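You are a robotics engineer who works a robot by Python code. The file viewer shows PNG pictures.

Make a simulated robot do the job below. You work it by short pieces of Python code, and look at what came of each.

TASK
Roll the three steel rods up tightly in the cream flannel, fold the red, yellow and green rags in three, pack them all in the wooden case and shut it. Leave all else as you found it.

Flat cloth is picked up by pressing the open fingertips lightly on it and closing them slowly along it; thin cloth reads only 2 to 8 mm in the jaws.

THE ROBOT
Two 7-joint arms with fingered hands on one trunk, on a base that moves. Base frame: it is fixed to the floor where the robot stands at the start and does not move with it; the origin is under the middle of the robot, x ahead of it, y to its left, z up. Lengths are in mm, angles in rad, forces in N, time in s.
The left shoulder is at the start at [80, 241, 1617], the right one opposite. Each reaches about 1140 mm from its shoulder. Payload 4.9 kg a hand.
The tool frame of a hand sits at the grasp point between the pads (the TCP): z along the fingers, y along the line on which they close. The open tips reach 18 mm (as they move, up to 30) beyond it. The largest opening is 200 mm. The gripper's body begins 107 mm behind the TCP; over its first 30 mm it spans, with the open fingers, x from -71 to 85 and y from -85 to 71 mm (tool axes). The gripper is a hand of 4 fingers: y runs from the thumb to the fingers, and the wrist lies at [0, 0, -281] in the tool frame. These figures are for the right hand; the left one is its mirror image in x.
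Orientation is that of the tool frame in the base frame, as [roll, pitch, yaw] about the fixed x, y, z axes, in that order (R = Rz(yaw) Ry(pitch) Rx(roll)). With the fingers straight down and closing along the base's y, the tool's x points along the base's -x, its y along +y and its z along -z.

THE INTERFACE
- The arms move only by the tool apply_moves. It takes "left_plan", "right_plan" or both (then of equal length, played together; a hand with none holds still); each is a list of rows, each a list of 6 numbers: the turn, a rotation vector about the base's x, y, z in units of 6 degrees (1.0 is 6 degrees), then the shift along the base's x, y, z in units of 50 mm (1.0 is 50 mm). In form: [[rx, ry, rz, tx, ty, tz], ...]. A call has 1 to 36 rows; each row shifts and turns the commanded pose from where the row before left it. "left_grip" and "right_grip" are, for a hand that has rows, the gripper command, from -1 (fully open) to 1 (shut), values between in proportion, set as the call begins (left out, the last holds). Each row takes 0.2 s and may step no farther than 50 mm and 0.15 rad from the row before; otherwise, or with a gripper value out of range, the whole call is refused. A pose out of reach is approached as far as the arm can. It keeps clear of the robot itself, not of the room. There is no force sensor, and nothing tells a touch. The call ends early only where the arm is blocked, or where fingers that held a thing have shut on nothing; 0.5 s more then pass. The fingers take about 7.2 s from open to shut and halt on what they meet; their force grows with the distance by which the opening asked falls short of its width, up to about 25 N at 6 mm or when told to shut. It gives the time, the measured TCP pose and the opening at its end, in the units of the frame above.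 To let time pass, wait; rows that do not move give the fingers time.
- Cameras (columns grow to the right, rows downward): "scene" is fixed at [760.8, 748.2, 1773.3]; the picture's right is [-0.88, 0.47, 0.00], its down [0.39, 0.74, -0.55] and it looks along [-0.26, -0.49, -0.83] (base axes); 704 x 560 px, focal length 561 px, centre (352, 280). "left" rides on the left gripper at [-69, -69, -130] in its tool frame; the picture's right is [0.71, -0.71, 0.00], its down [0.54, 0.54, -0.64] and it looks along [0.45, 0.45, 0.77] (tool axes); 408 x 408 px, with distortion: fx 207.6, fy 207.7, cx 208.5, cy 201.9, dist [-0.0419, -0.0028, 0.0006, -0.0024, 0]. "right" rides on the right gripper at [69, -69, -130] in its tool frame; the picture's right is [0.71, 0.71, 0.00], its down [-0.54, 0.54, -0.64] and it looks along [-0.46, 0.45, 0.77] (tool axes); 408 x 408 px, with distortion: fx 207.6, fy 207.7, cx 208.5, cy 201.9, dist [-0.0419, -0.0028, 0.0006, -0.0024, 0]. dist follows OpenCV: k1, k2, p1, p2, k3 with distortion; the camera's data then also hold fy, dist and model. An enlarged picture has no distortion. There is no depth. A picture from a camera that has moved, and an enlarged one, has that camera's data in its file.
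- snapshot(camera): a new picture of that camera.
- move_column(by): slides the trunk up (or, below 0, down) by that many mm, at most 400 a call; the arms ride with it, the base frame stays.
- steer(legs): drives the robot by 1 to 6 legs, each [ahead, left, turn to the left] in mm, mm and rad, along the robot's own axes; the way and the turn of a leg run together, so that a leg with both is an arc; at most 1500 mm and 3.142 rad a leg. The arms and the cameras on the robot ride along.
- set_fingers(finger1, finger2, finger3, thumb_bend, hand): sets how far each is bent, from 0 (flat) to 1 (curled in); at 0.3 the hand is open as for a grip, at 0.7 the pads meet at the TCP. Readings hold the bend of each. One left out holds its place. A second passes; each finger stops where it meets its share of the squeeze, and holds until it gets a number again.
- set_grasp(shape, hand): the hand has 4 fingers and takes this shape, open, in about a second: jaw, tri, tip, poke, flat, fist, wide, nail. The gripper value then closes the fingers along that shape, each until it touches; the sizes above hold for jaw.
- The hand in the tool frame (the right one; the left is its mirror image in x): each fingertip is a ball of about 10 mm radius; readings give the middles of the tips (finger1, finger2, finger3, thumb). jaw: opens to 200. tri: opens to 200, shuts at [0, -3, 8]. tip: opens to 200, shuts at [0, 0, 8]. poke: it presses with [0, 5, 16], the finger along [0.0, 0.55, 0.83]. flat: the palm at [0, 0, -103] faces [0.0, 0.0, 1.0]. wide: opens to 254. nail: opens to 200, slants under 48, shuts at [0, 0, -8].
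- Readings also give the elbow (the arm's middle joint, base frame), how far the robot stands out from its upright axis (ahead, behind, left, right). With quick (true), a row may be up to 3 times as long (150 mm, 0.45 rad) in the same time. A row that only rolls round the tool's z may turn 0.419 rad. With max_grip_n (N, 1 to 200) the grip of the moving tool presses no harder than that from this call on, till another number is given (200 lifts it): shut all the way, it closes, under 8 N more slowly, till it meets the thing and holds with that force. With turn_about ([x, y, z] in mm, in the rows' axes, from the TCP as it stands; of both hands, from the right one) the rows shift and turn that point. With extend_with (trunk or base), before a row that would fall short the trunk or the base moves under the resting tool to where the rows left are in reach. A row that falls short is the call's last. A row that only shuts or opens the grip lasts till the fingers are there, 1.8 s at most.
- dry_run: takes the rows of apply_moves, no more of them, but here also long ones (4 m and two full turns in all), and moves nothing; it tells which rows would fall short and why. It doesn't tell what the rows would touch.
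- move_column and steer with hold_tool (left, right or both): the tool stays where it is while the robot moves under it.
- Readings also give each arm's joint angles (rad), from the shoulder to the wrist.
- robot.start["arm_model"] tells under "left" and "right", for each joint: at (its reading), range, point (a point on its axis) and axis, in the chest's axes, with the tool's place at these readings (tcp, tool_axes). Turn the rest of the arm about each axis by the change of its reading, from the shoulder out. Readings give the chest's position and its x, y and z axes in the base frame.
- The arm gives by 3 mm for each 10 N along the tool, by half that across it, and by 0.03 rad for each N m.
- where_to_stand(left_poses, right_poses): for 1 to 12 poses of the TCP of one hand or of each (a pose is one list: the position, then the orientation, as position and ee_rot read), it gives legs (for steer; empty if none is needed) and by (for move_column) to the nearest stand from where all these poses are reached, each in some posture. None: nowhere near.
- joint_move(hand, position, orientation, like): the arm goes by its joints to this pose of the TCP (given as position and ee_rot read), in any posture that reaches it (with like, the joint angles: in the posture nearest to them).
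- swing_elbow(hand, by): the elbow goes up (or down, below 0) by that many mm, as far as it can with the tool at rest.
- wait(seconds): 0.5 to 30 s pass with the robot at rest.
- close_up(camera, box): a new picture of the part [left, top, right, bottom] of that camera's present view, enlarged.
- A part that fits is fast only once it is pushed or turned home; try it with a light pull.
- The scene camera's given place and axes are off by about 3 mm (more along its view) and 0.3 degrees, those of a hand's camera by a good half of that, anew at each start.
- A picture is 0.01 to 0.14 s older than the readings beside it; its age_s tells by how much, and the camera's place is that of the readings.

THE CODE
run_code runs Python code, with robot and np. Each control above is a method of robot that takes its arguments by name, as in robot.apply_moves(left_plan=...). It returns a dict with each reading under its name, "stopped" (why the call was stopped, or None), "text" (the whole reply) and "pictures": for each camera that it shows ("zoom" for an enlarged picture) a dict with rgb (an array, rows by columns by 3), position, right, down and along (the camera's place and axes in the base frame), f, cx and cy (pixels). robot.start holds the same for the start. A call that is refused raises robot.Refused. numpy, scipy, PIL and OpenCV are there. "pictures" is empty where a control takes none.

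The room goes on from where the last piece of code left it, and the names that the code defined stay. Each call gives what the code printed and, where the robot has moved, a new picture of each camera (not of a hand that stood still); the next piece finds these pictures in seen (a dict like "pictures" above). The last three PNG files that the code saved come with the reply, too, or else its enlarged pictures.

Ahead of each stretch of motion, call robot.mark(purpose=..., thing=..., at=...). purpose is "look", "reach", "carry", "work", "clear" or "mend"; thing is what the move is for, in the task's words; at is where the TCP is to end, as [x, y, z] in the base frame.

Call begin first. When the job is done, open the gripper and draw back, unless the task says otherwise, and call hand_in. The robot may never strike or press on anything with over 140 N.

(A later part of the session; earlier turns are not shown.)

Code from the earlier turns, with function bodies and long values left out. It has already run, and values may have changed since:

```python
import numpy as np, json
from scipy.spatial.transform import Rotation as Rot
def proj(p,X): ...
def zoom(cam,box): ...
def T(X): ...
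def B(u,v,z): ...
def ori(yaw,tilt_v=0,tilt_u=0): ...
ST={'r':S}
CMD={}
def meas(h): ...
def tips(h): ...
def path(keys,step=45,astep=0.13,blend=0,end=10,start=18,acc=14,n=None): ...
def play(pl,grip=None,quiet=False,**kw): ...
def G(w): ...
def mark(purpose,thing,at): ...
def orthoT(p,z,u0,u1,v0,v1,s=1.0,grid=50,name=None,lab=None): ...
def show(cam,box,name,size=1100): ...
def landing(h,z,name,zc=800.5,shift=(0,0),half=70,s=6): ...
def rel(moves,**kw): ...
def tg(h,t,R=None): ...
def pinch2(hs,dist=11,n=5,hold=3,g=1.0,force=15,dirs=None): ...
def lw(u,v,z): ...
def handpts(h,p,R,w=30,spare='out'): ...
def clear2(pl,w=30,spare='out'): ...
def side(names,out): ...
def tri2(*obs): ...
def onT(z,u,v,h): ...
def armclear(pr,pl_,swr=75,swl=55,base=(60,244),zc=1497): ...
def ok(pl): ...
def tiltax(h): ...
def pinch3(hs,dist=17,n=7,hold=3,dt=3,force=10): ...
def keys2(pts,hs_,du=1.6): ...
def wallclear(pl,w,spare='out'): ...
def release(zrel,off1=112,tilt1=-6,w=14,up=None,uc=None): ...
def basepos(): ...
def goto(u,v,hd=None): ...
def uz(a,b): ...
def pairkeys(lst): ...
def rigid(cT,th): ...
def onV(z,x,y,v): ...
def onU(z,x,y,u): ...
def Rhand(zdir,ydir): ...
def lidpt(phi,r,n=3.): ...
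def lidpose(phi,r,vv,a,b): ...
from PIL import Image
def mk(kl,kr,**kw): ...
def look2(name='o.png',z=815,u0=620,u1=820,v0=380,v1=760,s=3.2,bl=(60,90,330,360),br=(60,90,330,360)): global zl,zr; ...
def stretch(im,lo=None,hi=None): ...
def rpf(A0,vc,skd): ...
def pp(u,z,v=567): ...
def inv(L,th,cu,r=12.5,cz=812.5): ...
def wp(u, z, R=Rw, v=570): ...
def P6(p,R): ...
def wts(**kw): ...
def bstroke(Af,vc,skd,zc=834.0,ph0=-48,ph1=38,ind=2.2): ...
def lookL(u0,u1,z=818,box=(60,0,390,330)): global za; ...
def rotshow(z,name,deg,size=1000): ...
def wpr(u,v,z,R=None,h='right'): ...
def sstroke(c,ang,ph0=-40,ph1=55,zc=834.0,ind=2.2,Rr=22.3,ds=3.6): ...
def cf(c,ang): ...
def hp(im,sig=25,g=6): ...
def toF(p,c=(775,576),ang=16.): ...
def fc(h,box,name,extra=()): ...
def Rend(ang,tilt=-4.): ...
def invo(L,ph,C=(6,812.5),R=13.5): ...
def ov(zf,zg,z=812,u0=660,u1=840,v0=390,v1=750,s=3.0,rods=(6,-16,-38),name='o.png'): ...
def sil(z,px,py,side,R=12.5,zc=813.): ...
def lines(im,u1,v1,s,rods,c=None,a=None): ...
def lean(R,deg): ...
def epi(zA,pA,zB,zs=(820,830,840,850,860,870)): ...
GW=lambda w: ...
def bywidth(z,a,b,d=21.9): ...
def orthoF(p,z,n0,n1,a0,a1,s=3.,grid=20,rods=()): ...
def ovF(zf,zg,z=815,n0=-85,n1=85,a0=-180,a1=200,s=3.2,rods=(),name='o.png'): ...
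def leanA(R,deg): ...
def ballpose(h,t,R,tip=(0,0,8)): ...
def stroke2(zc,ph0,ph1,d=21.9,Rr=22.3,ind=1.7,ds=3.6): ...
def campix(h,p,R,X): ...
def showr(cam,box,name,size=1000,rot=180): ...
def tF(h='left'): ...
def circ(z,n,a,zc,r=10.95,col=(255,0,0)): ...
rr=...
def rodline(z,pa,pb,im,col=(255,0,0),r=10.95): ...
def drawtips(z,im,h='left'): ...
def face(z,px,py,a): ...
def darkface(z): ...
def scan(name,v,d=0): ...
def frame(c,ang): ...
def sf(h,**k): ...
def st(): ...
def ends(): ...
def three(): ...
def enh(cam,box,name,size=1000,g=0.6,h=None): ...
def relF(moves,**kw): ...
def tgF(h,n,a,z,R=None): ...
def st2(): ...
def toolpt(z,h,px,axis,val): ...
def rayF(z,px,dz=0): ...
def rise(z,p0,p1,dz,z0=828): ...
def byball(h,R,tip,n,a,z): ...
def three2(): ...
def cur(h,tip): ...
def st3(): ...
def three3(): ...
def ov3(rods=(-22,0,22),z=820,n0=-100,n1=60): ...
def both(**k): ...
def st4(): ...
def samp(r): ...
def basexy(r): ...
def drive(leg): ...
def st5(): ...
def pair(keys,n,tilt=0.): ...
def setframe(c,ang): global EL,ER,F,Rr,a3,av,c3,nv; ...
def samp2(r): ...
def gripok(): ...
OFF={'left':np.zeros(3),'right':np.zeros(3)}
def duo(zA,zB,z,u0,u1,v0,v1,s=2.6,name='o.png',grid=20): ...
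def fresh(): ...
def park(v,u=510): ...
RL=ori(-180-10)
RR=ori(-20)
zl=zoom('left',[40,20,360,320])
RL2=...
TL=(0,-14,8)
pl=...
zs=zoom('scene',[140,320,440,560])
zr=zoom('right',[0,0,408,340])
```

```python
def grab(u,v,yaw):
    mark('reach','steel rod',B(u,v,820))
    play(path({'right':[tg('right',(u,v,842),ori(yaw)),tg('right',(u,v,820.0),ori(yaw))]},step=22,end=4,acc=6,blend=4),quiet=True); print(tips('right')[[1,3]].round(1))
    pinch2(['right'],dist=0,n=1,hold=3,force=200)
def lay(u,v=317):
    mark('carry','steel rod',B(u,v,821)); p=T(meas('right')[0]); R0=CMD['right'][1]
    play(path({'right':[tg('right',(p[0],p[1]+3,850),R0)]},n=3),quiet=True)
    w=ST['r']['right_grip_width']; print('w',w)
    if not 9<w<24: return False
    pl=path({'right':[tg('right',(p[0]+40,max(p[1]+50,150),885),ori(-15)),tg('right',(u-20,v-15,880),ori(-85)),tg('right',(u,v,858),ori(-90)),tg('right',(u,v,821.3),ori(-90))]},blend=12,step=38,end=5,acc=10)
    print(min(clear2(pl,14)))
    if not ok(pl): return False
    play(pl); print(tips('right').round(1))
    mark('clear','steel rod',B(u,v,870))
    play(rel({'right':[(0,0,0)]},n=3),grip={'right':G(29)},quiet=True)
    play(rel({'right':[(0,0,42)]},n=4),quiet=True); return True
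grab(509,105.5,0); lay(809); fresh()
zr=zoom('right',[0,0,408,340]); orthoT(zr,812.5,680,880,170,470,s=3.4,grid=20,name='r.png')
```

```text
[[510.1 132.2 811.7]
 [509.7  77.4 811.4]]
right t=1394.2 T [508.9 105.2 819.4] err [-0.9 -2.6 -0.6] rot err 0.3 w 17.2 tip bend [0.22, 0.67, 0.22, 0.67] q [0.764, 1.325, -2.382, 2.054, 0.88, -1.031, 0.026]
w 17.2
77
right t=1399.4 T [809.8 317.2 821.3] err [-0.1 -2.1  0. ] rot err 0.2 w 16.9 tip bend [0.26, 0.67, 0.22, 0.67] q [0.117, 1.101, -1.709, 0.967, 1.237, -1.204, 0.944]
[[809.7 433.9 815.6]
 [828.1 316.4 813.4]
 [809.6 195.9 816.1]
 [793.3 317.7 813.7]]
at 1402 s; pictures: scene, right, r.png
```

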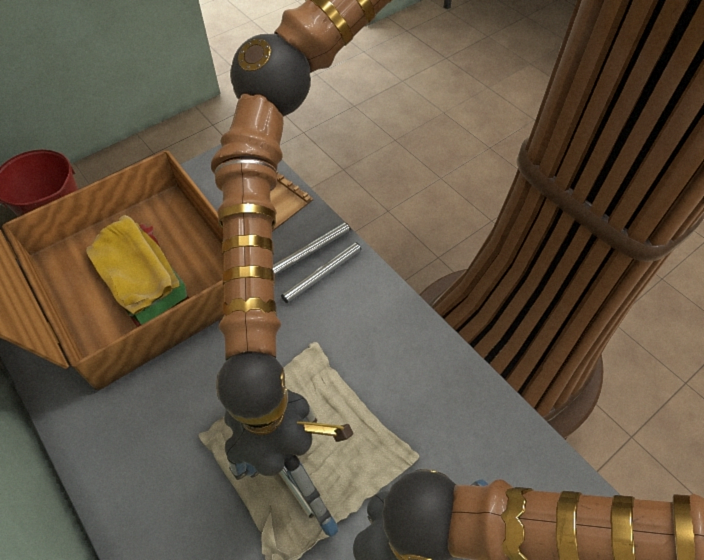

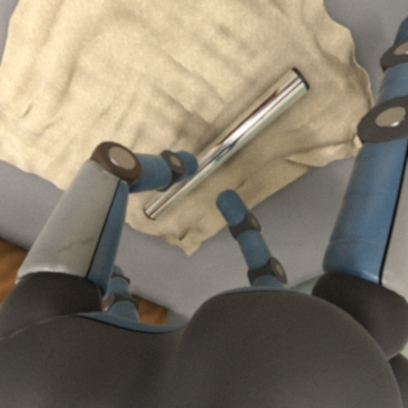

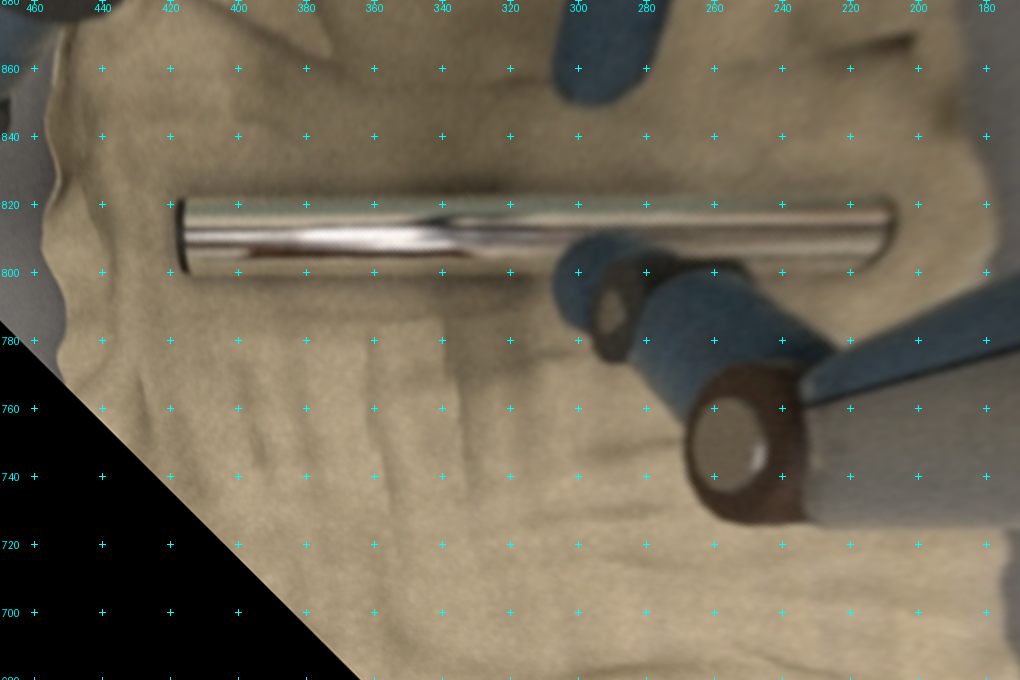

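```python
mark('reach','steel rod',B(527,41.5,820))
pl=path({'right':[tg('right',(780,290,885),ori(-80)),tg('right',(570,130,890),ori(-10)),tg('right',(527,45,870),ori(3.7))]},blend=20); ok(pl); play(pl,grip={'right':G(34)},quiet=True); fresh()
zr=zoom('right',[0,0,408,340]); orthoT(zr,812,390,660,-60,100,s=3.4,grid=20,name='r0.png')
grab(527,41.5,3.7); lay(758,316); fresh()
zr=zoom('right',[0,0,408,340]); orthoT(zr,812.5,680,880,170,470,s=3.4,grid=20,name='r.png')
```

```text
[[525.   67.8 812.1]
 [527.8  14.5 812.4]]
right t=1410.2 T [526.7  41.1 819.7] err [-0.9 -2.1 -0.5] rot err 0.2 w 17.8 tip bend [0.16, 0.67, 0.2, 0.67] q [0.895, 1.361, -2.393, 2.033, 0.913, -0.988, -0.199]
w 17.8
74
right t=1416.0 T [757.8 315.5 821.5] err [-0.8 -2.1  0. ] rot err 0.2 w 17.8 tip bend [0.26, 0.67, 0.26, 0.67] q [0.227, 1.042, -1.7, 1.194, 1.103, -1.278, 1.072]
[[757.6 431.7 815.4]
 [776.2 315.7 814.4]
 [758.4 199.2 814.3]
 [742.6 315.4 814. ]]
at 1418 s; pictures: scene, right, r0.png, r.png
```

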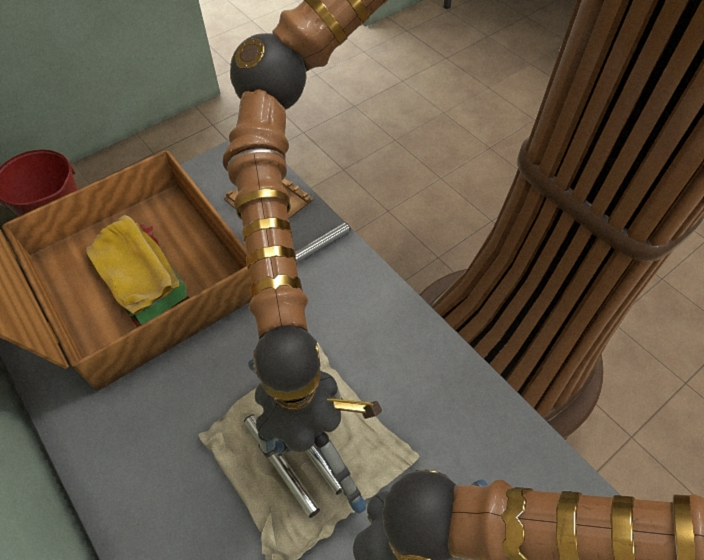

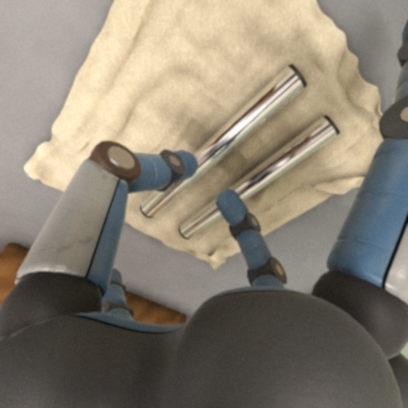

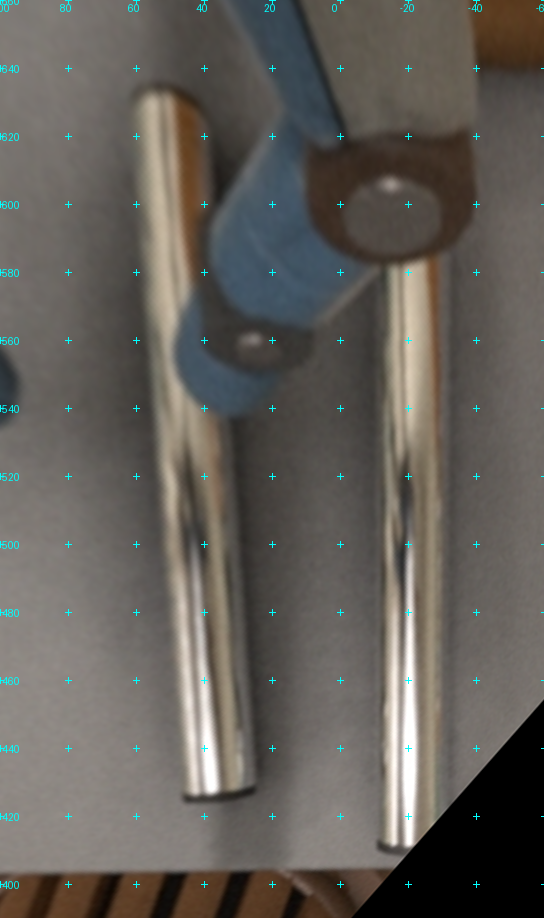

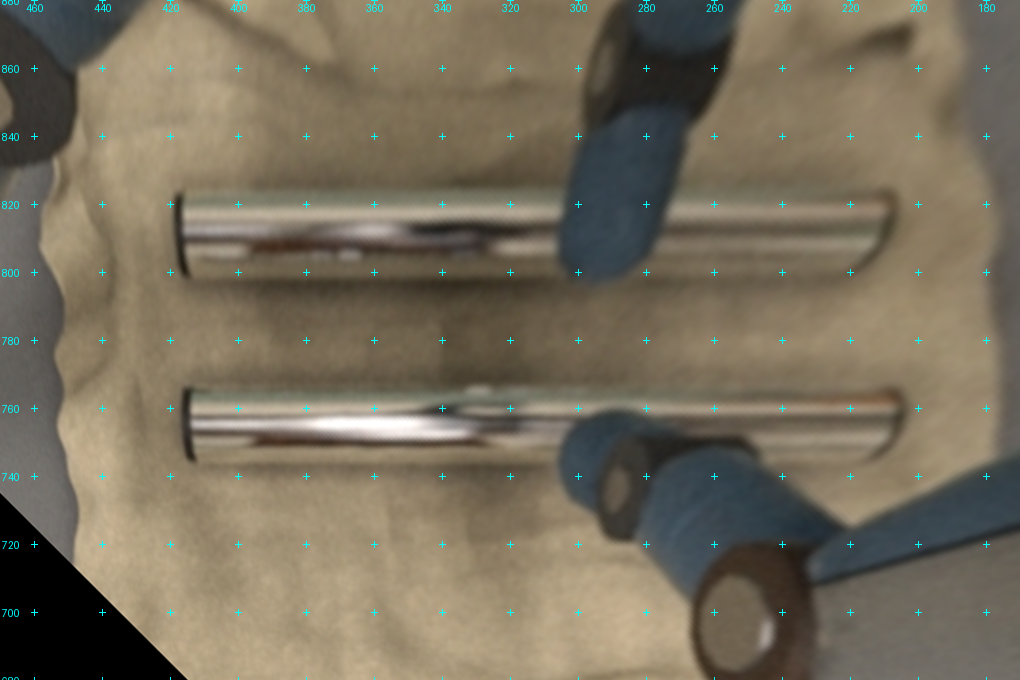

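```python
mark('reach','steel rod',B(486,-21,820))
pl=path({'right':[tg('right',(730,290,885),ori(-80)),tg('right',(520,110,890),ori(-5)),tg('right',(486,40,880),ori(0)),tg('right',(486,-20,865),ori(0))]},blend=12); ok(pl)
Q=np.array([T(x) for q in pl['right'] for x in handpts('right',q[0]+OFF['right'],q[1],34,'out')[0]]); s=(Q[:,2]<922)&(Q[:,1]<22); print('max u near case %.0f'%Q[s][:,0].max())
play(pl,grip={'right':G(34)},quiet=True); fresh()
grab(486,-21,0); print(tips('right').round(1))
mark('carry','steel rod',B(706,340,821))
play(rel({'right':[(0,4,22)]},n=3)); print(tips('right').round(1))
zr=enh('right',[60,0,400,340],'r.png',size=900,g=1.0); show('scene',[250,170,400,310],'s.png',800)
```

```text
max u near case 632
[[485.9   6.9 812.5]
 [486.  -47.1 812.2]]
right t=1426.4 T [485.9 -20.1 820.3] err [-0.7 -1.1 -0.1] rot err 0.3 w 15.8 tip bend [0.24, 0.67, 0.15, 0.67] q [1.136, 1.33, -2.424, 2.101, 0.831, -1.03, -0.284]
[[367.9 -20.6 815.4]
 [485.8  -3.3 812.1]
 [618.4 -19.2 824.3]
 [486.1 -37.4 812.6]]
right t=1427.5 T [486.  -16.4 842.5] err [-0.6 -1.3  0.1] rot err 0.4 w 15.8 tip bend [0.26, 0.67, 0.15, 0.67] q [1.136, 1.36, -2.398, 2.149, 0.857, -1.054, -0.274]
[[370.4 -17.4 836.9]
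 [485.9   0.5 834.3]
 [618.5 -15.5 846.1]
 [486.2 -33.7 834.8]]
at 1427 s; pictures: scene, right, r.png, s.png
```

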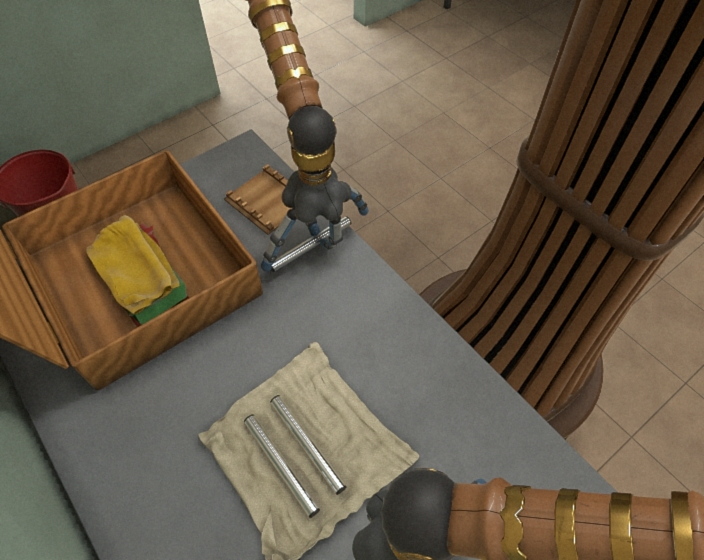

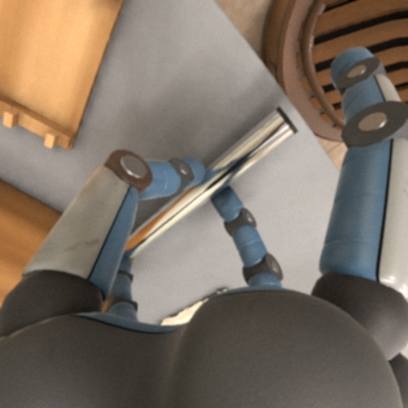

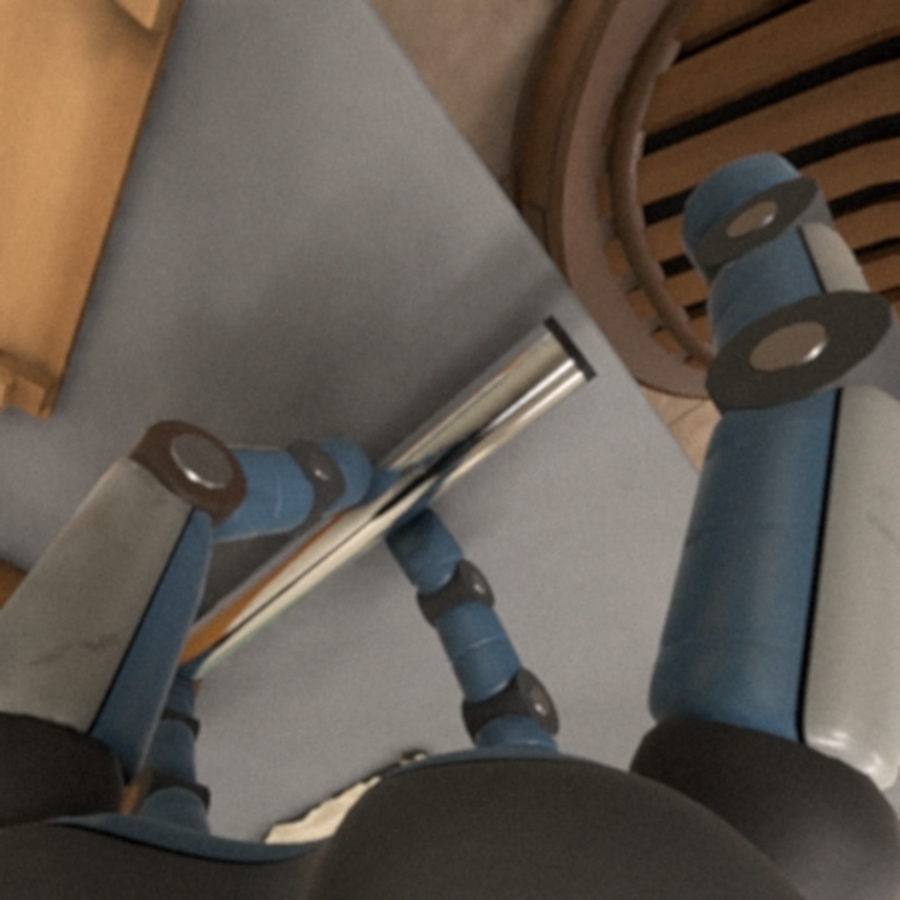

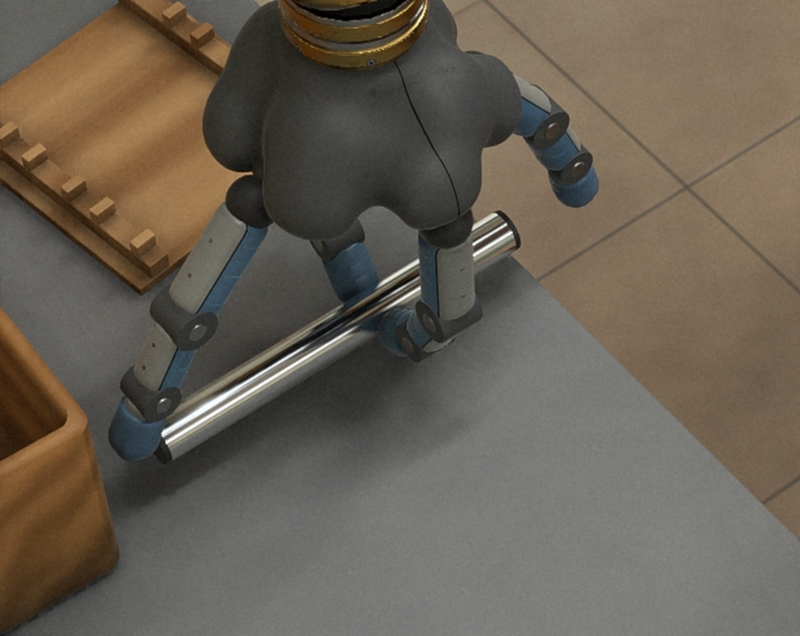

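```python
lay(703,338); fresh()
zr=zoom('right',[0,0,408,340]); orthoT(zr,812.5,660,860,170,470,s=3.4,grid=20,name='r.png')
```

```text
w 15.8
77
right t=1433.4 T [702.7 338.  821.5] err [-0.9 -2.  -0.2] rot err 0.0 w 15.8 tip bend [0.26, 0.67, 0.15, 0.67] q [0.269, 0.876, -1.562, 1.347, 0.881, -1.431, 1.124]
[[702.1 453.6 815.9]
 [719.6 338.6 813.9]
 [703.6 206.4 824.7]
 [685.4 337.9 813.9]]
at 1436 s; pictures: scene, right, r.png
```

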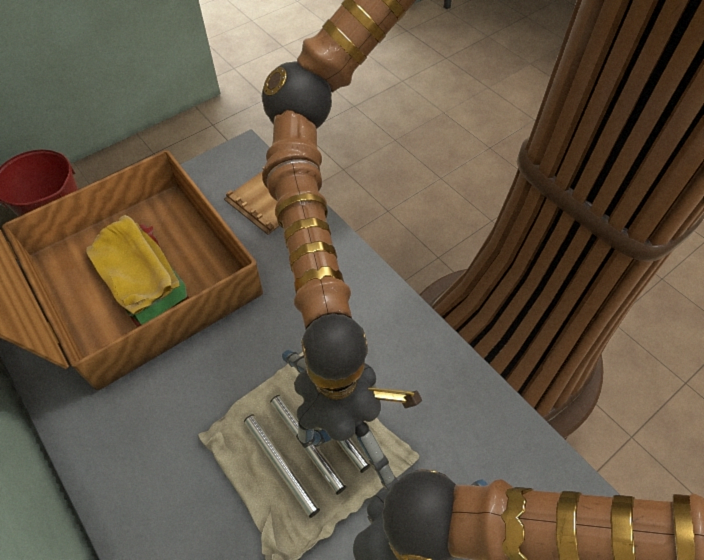

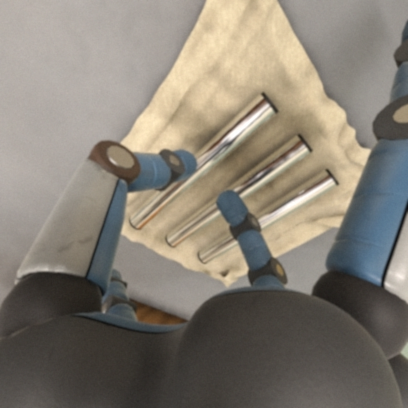

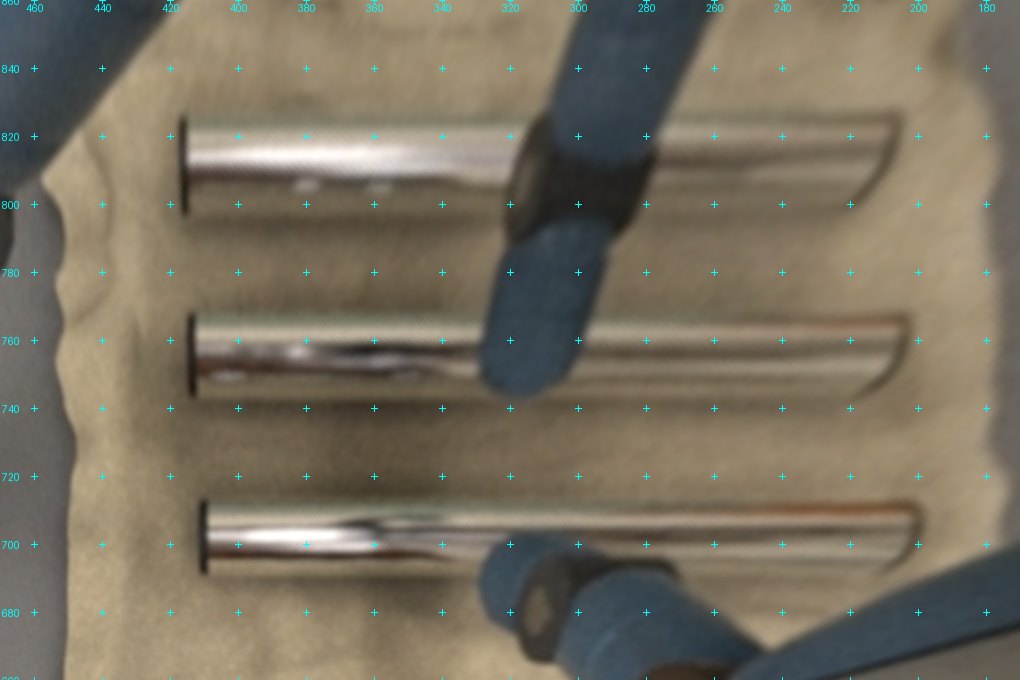

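```python
mark('work','three steel rods',B(756.8,314,840))
pl=path({'right':[tg('right',(756.8,314,862))]},n=19,start=1,acc=0,end=1); play(pl,grip={'right':G(140)},quiet=True); fresh()
play(path({'right':[tg('right',(756.8,314,821.5))]},n=4)); print(tips('right')[[1,3]].round(1))
ph=np.radians(np.linspace(90,5,200)); rb=54.8-21*(np.pi/2-ph)+20*np.sin(ph); zb=812.5+19.3*np.cos(ph)
rows=[]
for i in range(20):
    r_=80-2.78*(i+1)
    rows.append(tg('right',(756.8,314,8+max(813.5,np.interp(-r_,-rb,zb)))))
play({'right':rows},grip={'right':G(30)}); print(tips('right')[[1,3]].round(1))
play(rel({'right':[(0,0,30)]},n=3),quiet=True); fresh()
zr=zoom('right',[0,0,408,340]); orthoT(zr,812.5,640,860,170,470,s=3.4,grid=20,name='r.png')
```

```text
right t=1441.4 T [756.1 313.6 821.6] err [-1.7 -2.6  0.3] rot err 0.1 w 139.0 tip bend [0.0, 0.42, 0.0, 0.42] q [0.243, 0.916, -1.515, 1.206, 0.932, -1.389, 1.002]
[[836.3 313.7 813.2]
 [676.2 313.5 813.5]]
t: 1450.8
left_position: [651.8, 682.1, 930.4]
left_ee_rot: [3.14, -0.005, 0.171]
left_grip_width: 8.8
left_shape: tip
left_bend: [0.0, 0.69, 0.0, 0.68]
left_fingertips: [[-145.7, -0.4, -13.6], [0.2, 13.3, 8.0], [146.7, -0.4, -12.7], [-0.1, -13.9, 7.8]]
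left_joint angles: [0.791, 1.487, -2.073, 1.613, 1.445, -1.066, -0.698]
left_elbow: [342.0, 880.0, 1416.0]
right_position: [691.9, 439.7, 841.1]
right_ee_rot: [-3.14, -0.002, 1.744]
right_grip_width: 28.3
right_shape: tip
right_bend: [0.0, 0.64, 0.0, 0.64]
right_fingertips: [[145.5, -0.1, -12.0], [-0.4, 24.0, 8.7], [-146.2, 0.5, -13.9], [0.3, -26.1, 8.7]]
right_joint angles: [0.253, 0.929, -1.503, 1.243, 0.937, -1.426, 1.012]
right_elbow: [504.0, 74.0, 1208.0]
right joints allow a turn about the tool's z of: [2.269, -4.014]
trunk travel left (down, up): [-491.0, 349.0]
robot x, y, heading: [21.3, 285.2, 0.172]
stands out: [850.0, 300.0, 620.0, 370.0]
chest position: [28.9, 288.5, 1473.2]
chest axes: [[0.9851, 0.1717, -0.0051], [-0.1717, 0.9851, -0.0014], [0.0048, 0.0022, 1.0]]
stopped in row 19 (right hand): the held thing left the tool; the commanded pose is now the measured one
STOPPED stopped in row 19 (right hand): the held thing left the tool; the commanded pose is now the measured one
right t=1450.8 T [757.3 313.9 841.1] err [-0.6 -2.3  1.6] rot err 0.1 w 28.3 tip bend [0.0, 0.64, 0.0, 0.64] q [0.253, 0.929, -1.503, 1.243, 0.937, -1.426, 1.012]
[[781.3 313.5 832.4]
 [731.2 314.2 832.4]]
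at 1453 s; pictures: scene, right, r.png
```

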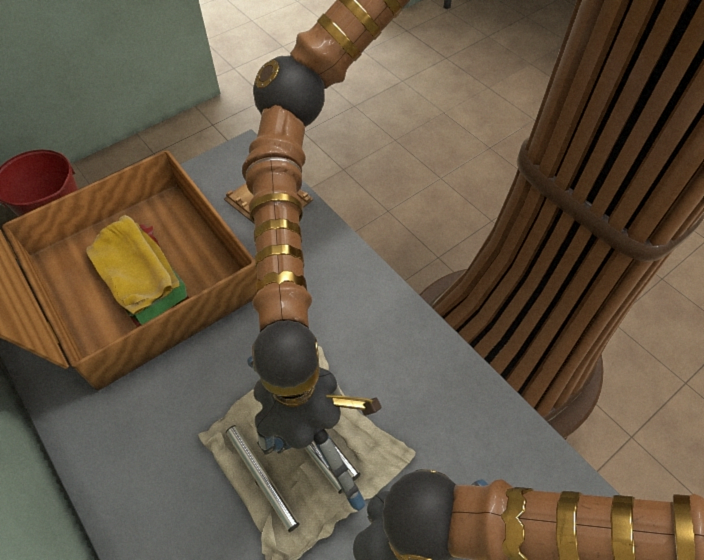

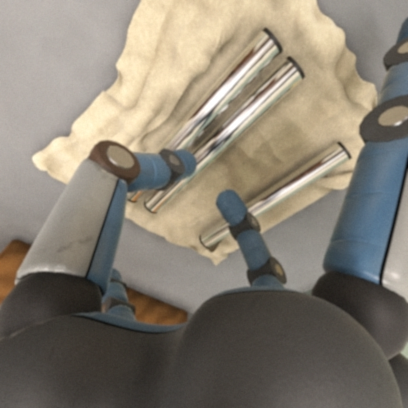

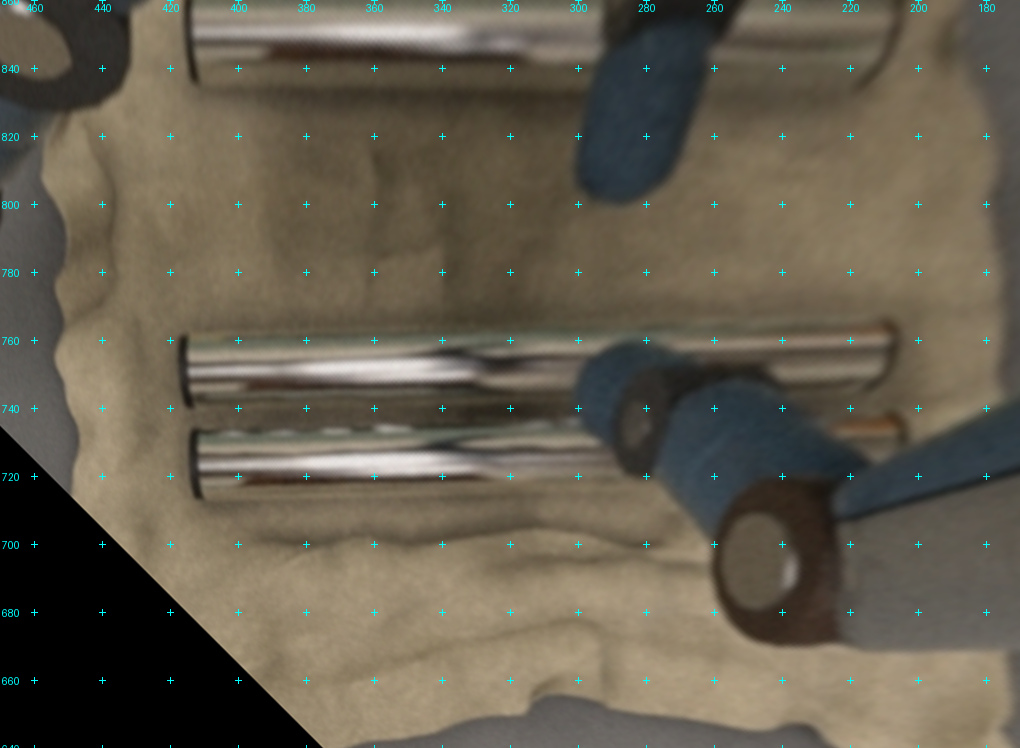

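```python
import inspect
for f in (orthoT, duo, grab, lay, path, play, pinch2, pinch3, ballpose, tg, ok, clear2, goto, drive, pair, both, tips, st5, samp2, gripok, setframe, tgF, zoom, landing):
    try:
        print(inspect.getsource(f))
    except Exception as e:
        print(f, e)
```

```text
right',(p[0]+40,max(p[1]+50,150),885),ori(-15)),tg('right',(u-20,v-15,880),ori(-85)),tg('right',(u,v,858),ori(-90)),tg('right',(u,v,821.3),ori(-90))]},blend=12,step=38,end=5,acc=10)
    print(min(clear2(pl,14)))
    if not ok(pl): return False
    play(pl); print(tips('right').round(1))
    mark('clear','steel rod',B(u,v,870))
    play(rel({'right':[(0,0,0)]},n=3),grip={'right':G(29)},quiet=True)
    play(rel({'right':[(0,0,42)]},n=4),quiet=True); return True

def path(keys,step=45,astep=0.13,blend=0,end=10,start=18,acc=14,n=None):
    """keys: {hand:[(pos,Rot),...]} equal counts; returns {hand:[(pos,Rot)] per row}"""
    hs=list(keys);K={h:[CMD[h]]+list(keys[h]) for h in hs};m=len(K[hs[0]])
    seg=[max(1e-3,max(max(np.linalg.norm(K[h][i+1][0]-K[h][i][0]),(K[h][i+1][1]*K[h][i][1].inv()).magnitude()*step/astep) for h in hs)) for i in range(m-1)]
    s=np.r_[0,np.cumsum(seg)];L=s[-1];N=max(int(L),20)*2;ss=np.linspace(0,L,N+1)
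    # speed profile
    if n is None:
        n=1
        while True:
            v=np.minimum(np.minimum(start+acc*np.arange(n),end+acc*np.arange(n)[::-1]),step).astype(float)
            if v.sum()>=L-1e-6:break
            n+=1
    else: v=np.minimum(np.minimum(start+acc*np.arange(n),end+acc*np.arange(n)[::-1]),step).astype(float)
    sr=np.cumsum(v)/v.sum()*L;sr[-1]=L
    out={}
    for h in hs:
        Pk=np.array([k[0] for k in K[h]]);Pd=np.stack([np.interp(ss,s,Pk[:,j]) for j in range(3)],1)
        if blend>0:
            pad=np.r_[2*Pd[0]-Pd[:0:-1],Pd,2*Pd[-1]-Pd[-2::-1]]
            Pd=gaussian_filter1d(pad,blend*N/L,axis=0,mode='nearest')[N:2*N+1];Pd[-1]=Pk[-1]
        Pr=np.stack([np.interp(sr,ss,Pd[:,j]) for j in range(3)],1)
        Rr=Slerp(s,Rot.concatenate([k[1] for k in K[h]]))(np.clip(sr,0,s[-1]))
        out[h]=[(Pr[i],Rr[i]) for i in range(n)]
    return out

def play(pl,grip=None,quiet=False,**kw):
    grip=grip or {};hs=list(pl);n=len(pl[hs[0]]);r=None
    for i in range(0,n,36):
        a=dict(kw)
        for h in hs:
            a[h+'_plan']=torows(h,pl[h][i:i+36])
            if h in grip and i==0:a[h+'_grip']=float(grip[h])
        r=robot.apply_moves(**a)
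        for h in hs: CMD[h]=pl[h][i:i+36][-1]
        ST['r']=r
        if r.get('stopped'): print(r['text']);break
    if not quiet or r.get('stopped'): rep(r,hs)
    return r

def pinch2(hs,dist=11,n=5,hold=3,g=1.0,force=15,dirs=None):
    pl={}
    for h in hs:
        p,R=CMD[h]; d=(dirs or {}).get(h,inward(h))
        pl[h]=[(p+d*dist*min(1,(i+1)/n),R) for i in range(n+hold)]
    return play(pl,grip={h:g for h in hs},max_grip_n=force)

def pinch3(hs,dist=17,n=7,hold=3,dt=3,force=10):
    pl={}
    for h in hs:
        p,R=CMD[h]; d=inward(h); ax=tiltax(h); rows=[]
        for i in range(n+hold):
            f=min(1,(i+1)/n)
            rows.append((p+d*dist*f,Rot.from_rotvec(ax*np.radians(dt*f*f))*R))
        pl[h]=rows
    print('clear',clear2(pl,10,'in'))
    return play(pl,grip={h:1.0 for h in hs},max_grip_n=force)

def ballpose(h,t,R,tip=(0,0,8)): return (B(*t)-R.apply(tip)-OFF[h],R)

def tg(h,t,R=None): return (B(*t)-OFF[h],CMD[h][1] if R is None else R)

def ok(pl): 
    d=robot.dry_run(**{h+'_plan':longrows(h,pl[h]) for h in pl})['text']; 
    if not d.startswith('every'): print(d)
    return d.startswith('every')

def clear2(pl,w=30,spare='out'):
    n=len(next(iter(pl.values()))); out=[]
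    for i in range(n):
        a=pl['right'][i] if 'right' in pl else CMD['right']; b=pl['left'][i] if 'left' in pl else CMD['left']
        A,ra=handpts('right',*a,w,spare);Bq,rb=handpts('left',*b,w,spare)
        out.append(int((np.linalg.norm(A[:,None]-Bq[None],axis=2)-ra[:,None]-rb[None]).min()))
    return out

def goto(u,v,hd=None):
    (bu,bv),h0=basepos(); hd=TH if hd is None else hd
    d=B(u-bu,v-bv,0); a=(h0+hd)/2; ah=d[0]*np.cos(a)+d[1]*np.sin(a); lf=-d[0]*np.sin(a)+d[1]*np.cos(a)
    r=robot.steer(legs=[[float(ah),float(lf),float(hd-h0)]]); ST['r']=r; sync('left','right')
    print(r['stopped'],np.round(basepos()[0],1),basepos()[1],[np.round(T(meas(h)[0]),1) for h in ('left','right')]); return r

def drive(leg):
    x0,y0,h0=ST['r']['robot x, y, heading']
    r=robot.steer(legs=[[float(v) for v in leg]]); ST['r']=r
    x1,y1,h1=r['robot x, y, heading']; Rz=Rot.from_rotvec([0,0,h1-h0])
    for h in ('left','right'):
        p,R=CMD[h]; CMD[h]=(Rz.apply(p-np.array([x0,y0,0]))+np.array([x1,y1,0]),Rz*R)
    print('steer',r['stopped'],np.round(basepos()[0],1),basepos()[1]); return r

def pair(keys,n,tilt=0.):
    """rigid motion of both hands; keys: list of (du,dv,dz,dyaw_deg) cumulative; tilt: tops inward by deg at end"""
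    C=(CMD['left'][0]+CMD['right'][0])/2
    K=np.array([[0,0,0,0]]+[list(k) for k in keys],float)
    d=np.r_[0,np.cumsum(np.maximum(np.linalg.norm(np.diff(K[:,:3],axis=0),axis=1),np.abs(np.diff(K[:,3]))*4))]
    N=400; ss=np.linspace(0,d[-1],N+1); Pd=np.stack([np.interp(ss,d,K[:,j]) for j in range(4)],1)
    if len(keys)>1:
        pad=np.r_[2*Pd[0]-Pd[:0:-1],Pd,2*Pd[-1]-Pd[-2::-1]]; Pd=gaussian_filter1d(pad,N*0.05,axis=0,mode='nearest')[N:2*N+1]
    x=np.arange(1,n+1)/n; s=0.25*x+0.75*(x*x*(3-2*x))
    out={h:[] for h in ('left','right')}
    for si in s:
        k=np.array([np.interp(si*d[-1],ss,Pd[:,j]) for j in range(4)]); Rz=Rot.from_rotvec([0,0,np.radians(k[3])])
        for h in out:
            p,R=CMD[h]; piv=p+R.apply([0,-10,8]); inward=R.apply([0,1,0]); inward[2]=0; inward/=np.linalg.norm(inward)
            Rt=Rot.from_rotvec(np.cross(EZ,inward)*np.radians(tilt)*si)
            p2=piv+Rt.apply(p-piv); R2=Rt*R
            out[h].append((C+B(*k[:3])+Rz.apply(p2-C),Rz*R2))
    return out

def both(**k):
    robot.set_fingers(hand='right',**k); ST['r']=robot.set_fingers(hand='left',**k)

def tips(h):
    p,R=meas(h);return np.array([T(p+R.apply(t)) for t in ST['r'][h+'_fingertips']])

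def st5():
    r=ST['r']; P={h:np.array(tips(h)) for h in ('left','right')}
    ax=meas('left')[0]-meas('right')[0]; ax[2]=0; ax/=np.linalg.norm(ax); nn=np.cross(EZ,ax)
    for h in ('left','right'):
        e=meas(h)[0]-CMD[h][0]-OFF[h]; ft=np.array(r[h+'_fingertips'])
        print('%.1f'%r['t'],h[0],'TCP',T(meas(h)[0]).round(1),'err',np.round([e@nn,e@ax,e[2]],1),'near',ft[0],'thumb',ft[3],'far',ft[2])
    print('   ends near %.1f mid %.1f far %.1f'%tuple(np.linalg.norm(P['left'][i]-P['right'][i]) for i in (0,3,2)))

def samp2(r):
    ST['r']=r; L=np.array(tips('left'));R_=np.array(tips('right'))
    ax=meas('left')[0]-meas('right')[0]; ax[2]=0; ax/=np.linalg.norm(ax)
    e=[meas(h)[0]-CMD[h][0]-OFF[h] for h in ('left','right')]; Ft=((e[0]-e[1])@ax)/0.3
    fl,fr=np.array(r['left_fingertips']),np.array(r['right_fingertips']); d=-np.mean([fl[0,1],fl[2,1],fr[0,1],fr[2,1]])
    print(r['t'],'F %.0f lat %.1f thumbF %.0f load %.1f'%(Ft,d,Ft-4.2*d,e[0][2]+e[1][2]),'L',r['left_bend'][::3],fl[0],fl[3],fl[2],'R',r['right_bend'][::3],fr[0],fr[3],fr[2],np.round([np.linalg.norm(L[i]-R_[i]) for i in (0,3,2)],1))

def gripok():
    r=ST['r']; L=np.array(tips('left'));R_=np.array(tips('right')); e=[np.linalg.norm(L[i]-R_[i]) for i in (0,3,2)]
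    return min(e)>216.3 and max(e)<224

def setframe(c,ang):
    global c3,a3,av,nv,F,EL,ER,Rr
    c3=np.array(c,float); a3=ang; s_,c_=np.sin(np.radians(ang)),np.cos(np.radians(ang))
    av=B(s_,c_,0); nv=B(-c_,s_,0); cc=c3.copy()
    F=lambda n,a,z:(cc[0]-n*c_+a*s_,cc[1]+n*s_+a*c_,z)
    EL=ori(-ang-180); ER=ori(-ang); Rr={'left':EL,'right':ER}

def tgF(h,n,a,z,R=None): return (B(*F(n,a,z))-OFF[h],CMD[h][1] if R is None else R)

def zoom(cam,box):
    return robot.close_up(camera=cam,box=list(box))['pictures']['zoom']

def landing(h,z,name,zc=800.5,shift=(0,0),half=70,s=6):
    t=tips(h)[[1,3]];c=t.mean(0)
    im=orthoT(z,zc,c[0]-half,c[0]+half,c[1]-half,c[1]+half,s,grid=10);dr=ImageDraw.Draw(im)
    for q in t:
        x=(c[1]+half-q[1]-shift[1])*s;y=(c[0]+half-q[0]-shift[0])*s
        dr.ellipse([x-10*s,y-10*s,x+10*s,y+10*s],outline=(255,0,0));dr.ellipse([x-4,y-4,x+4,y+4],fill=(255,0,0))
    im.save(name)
at 1453 s; pictures: none, as the robot has not moved
```

```python
sc=robot.snapshot(camera='scene')['pictures']['scene']
Image.fromarray(sc['rgb']).save('s.png')
def box(u0,u1,v0,v1,z=805,p=None):
    p=p or sc
    X=np.array([B(u,v,z) for u in (u0,u1) for v in (v0,v1)]); q=proj(p,X)
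    return [int(q[:,0].min()),int(q[:,1].min()),int(q[:,0].max())+1,int(q[:,1].max())+1]
bx=box(600,940,150,490); print(bx)
zs=zoom('scene',bx)
orthoT(zs,808,600,940,150,490,s=2.6,grid=20,name='o.png')
rr=robot.snapshot(camera='right')['pictures']['right']
Image.fromarray(rr['rgb']).resize((816,816),Image.LANCZOS).save('r.png')
```

```text
[165, 327, 440, 610]
Traceback (most recent call last):
  File "code639", line 8, in <module>
    zs=zoom('scene',bx)
  File "code4", line 4, in zoom
    return robot.close_up(camera=cam,box=list(box))['pictures']['zoom']
           ~~~~~~~~~~~~~~^^^^^^^^^^^^^^^^^^^^^^^^^^
Refused: 610 is not a number from 0 to 560
at 1453 s; pictures: s.png
```

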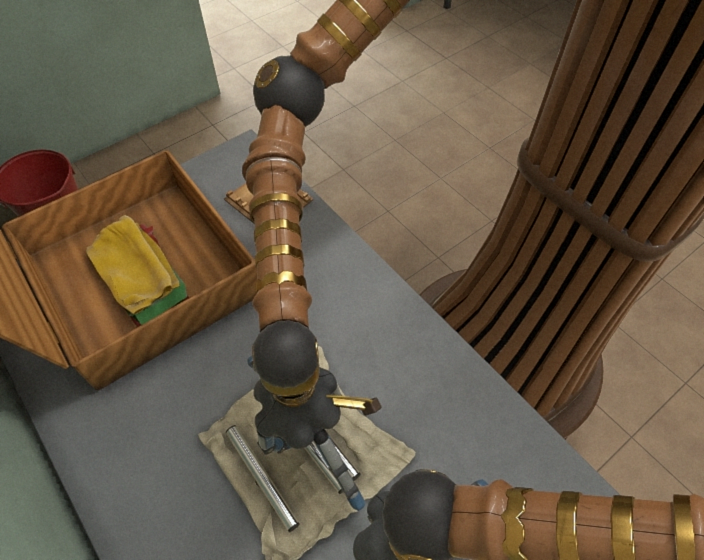

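```python
zs=zoom('scene',[180,330,430,560])
orthoT(zs,808,600,940,150,490,s=2.6,grid=20,name='o.png')
rr=robot.snapshot(camera='right')['pictures']['right']
ll=robot.snapshot(camera='left')['pictures']['left']
im=Image.new('RGB',(1632,816)); im.paste(Image.fromarray(ll['rgb']).resize((816,816),Image.LANCZOS),(0,0)); im.paste(Image.fromarray(rr['rgb']).resize((816,816),Image.LANCZOS),(816,0)); im.save('r.png')
orthoT(rr,812,600,940,150,490,s=2.6,grid=20,name='o2.png')
```

```text
at 1453 s; pictures: o.png, r.png, o2.png
```

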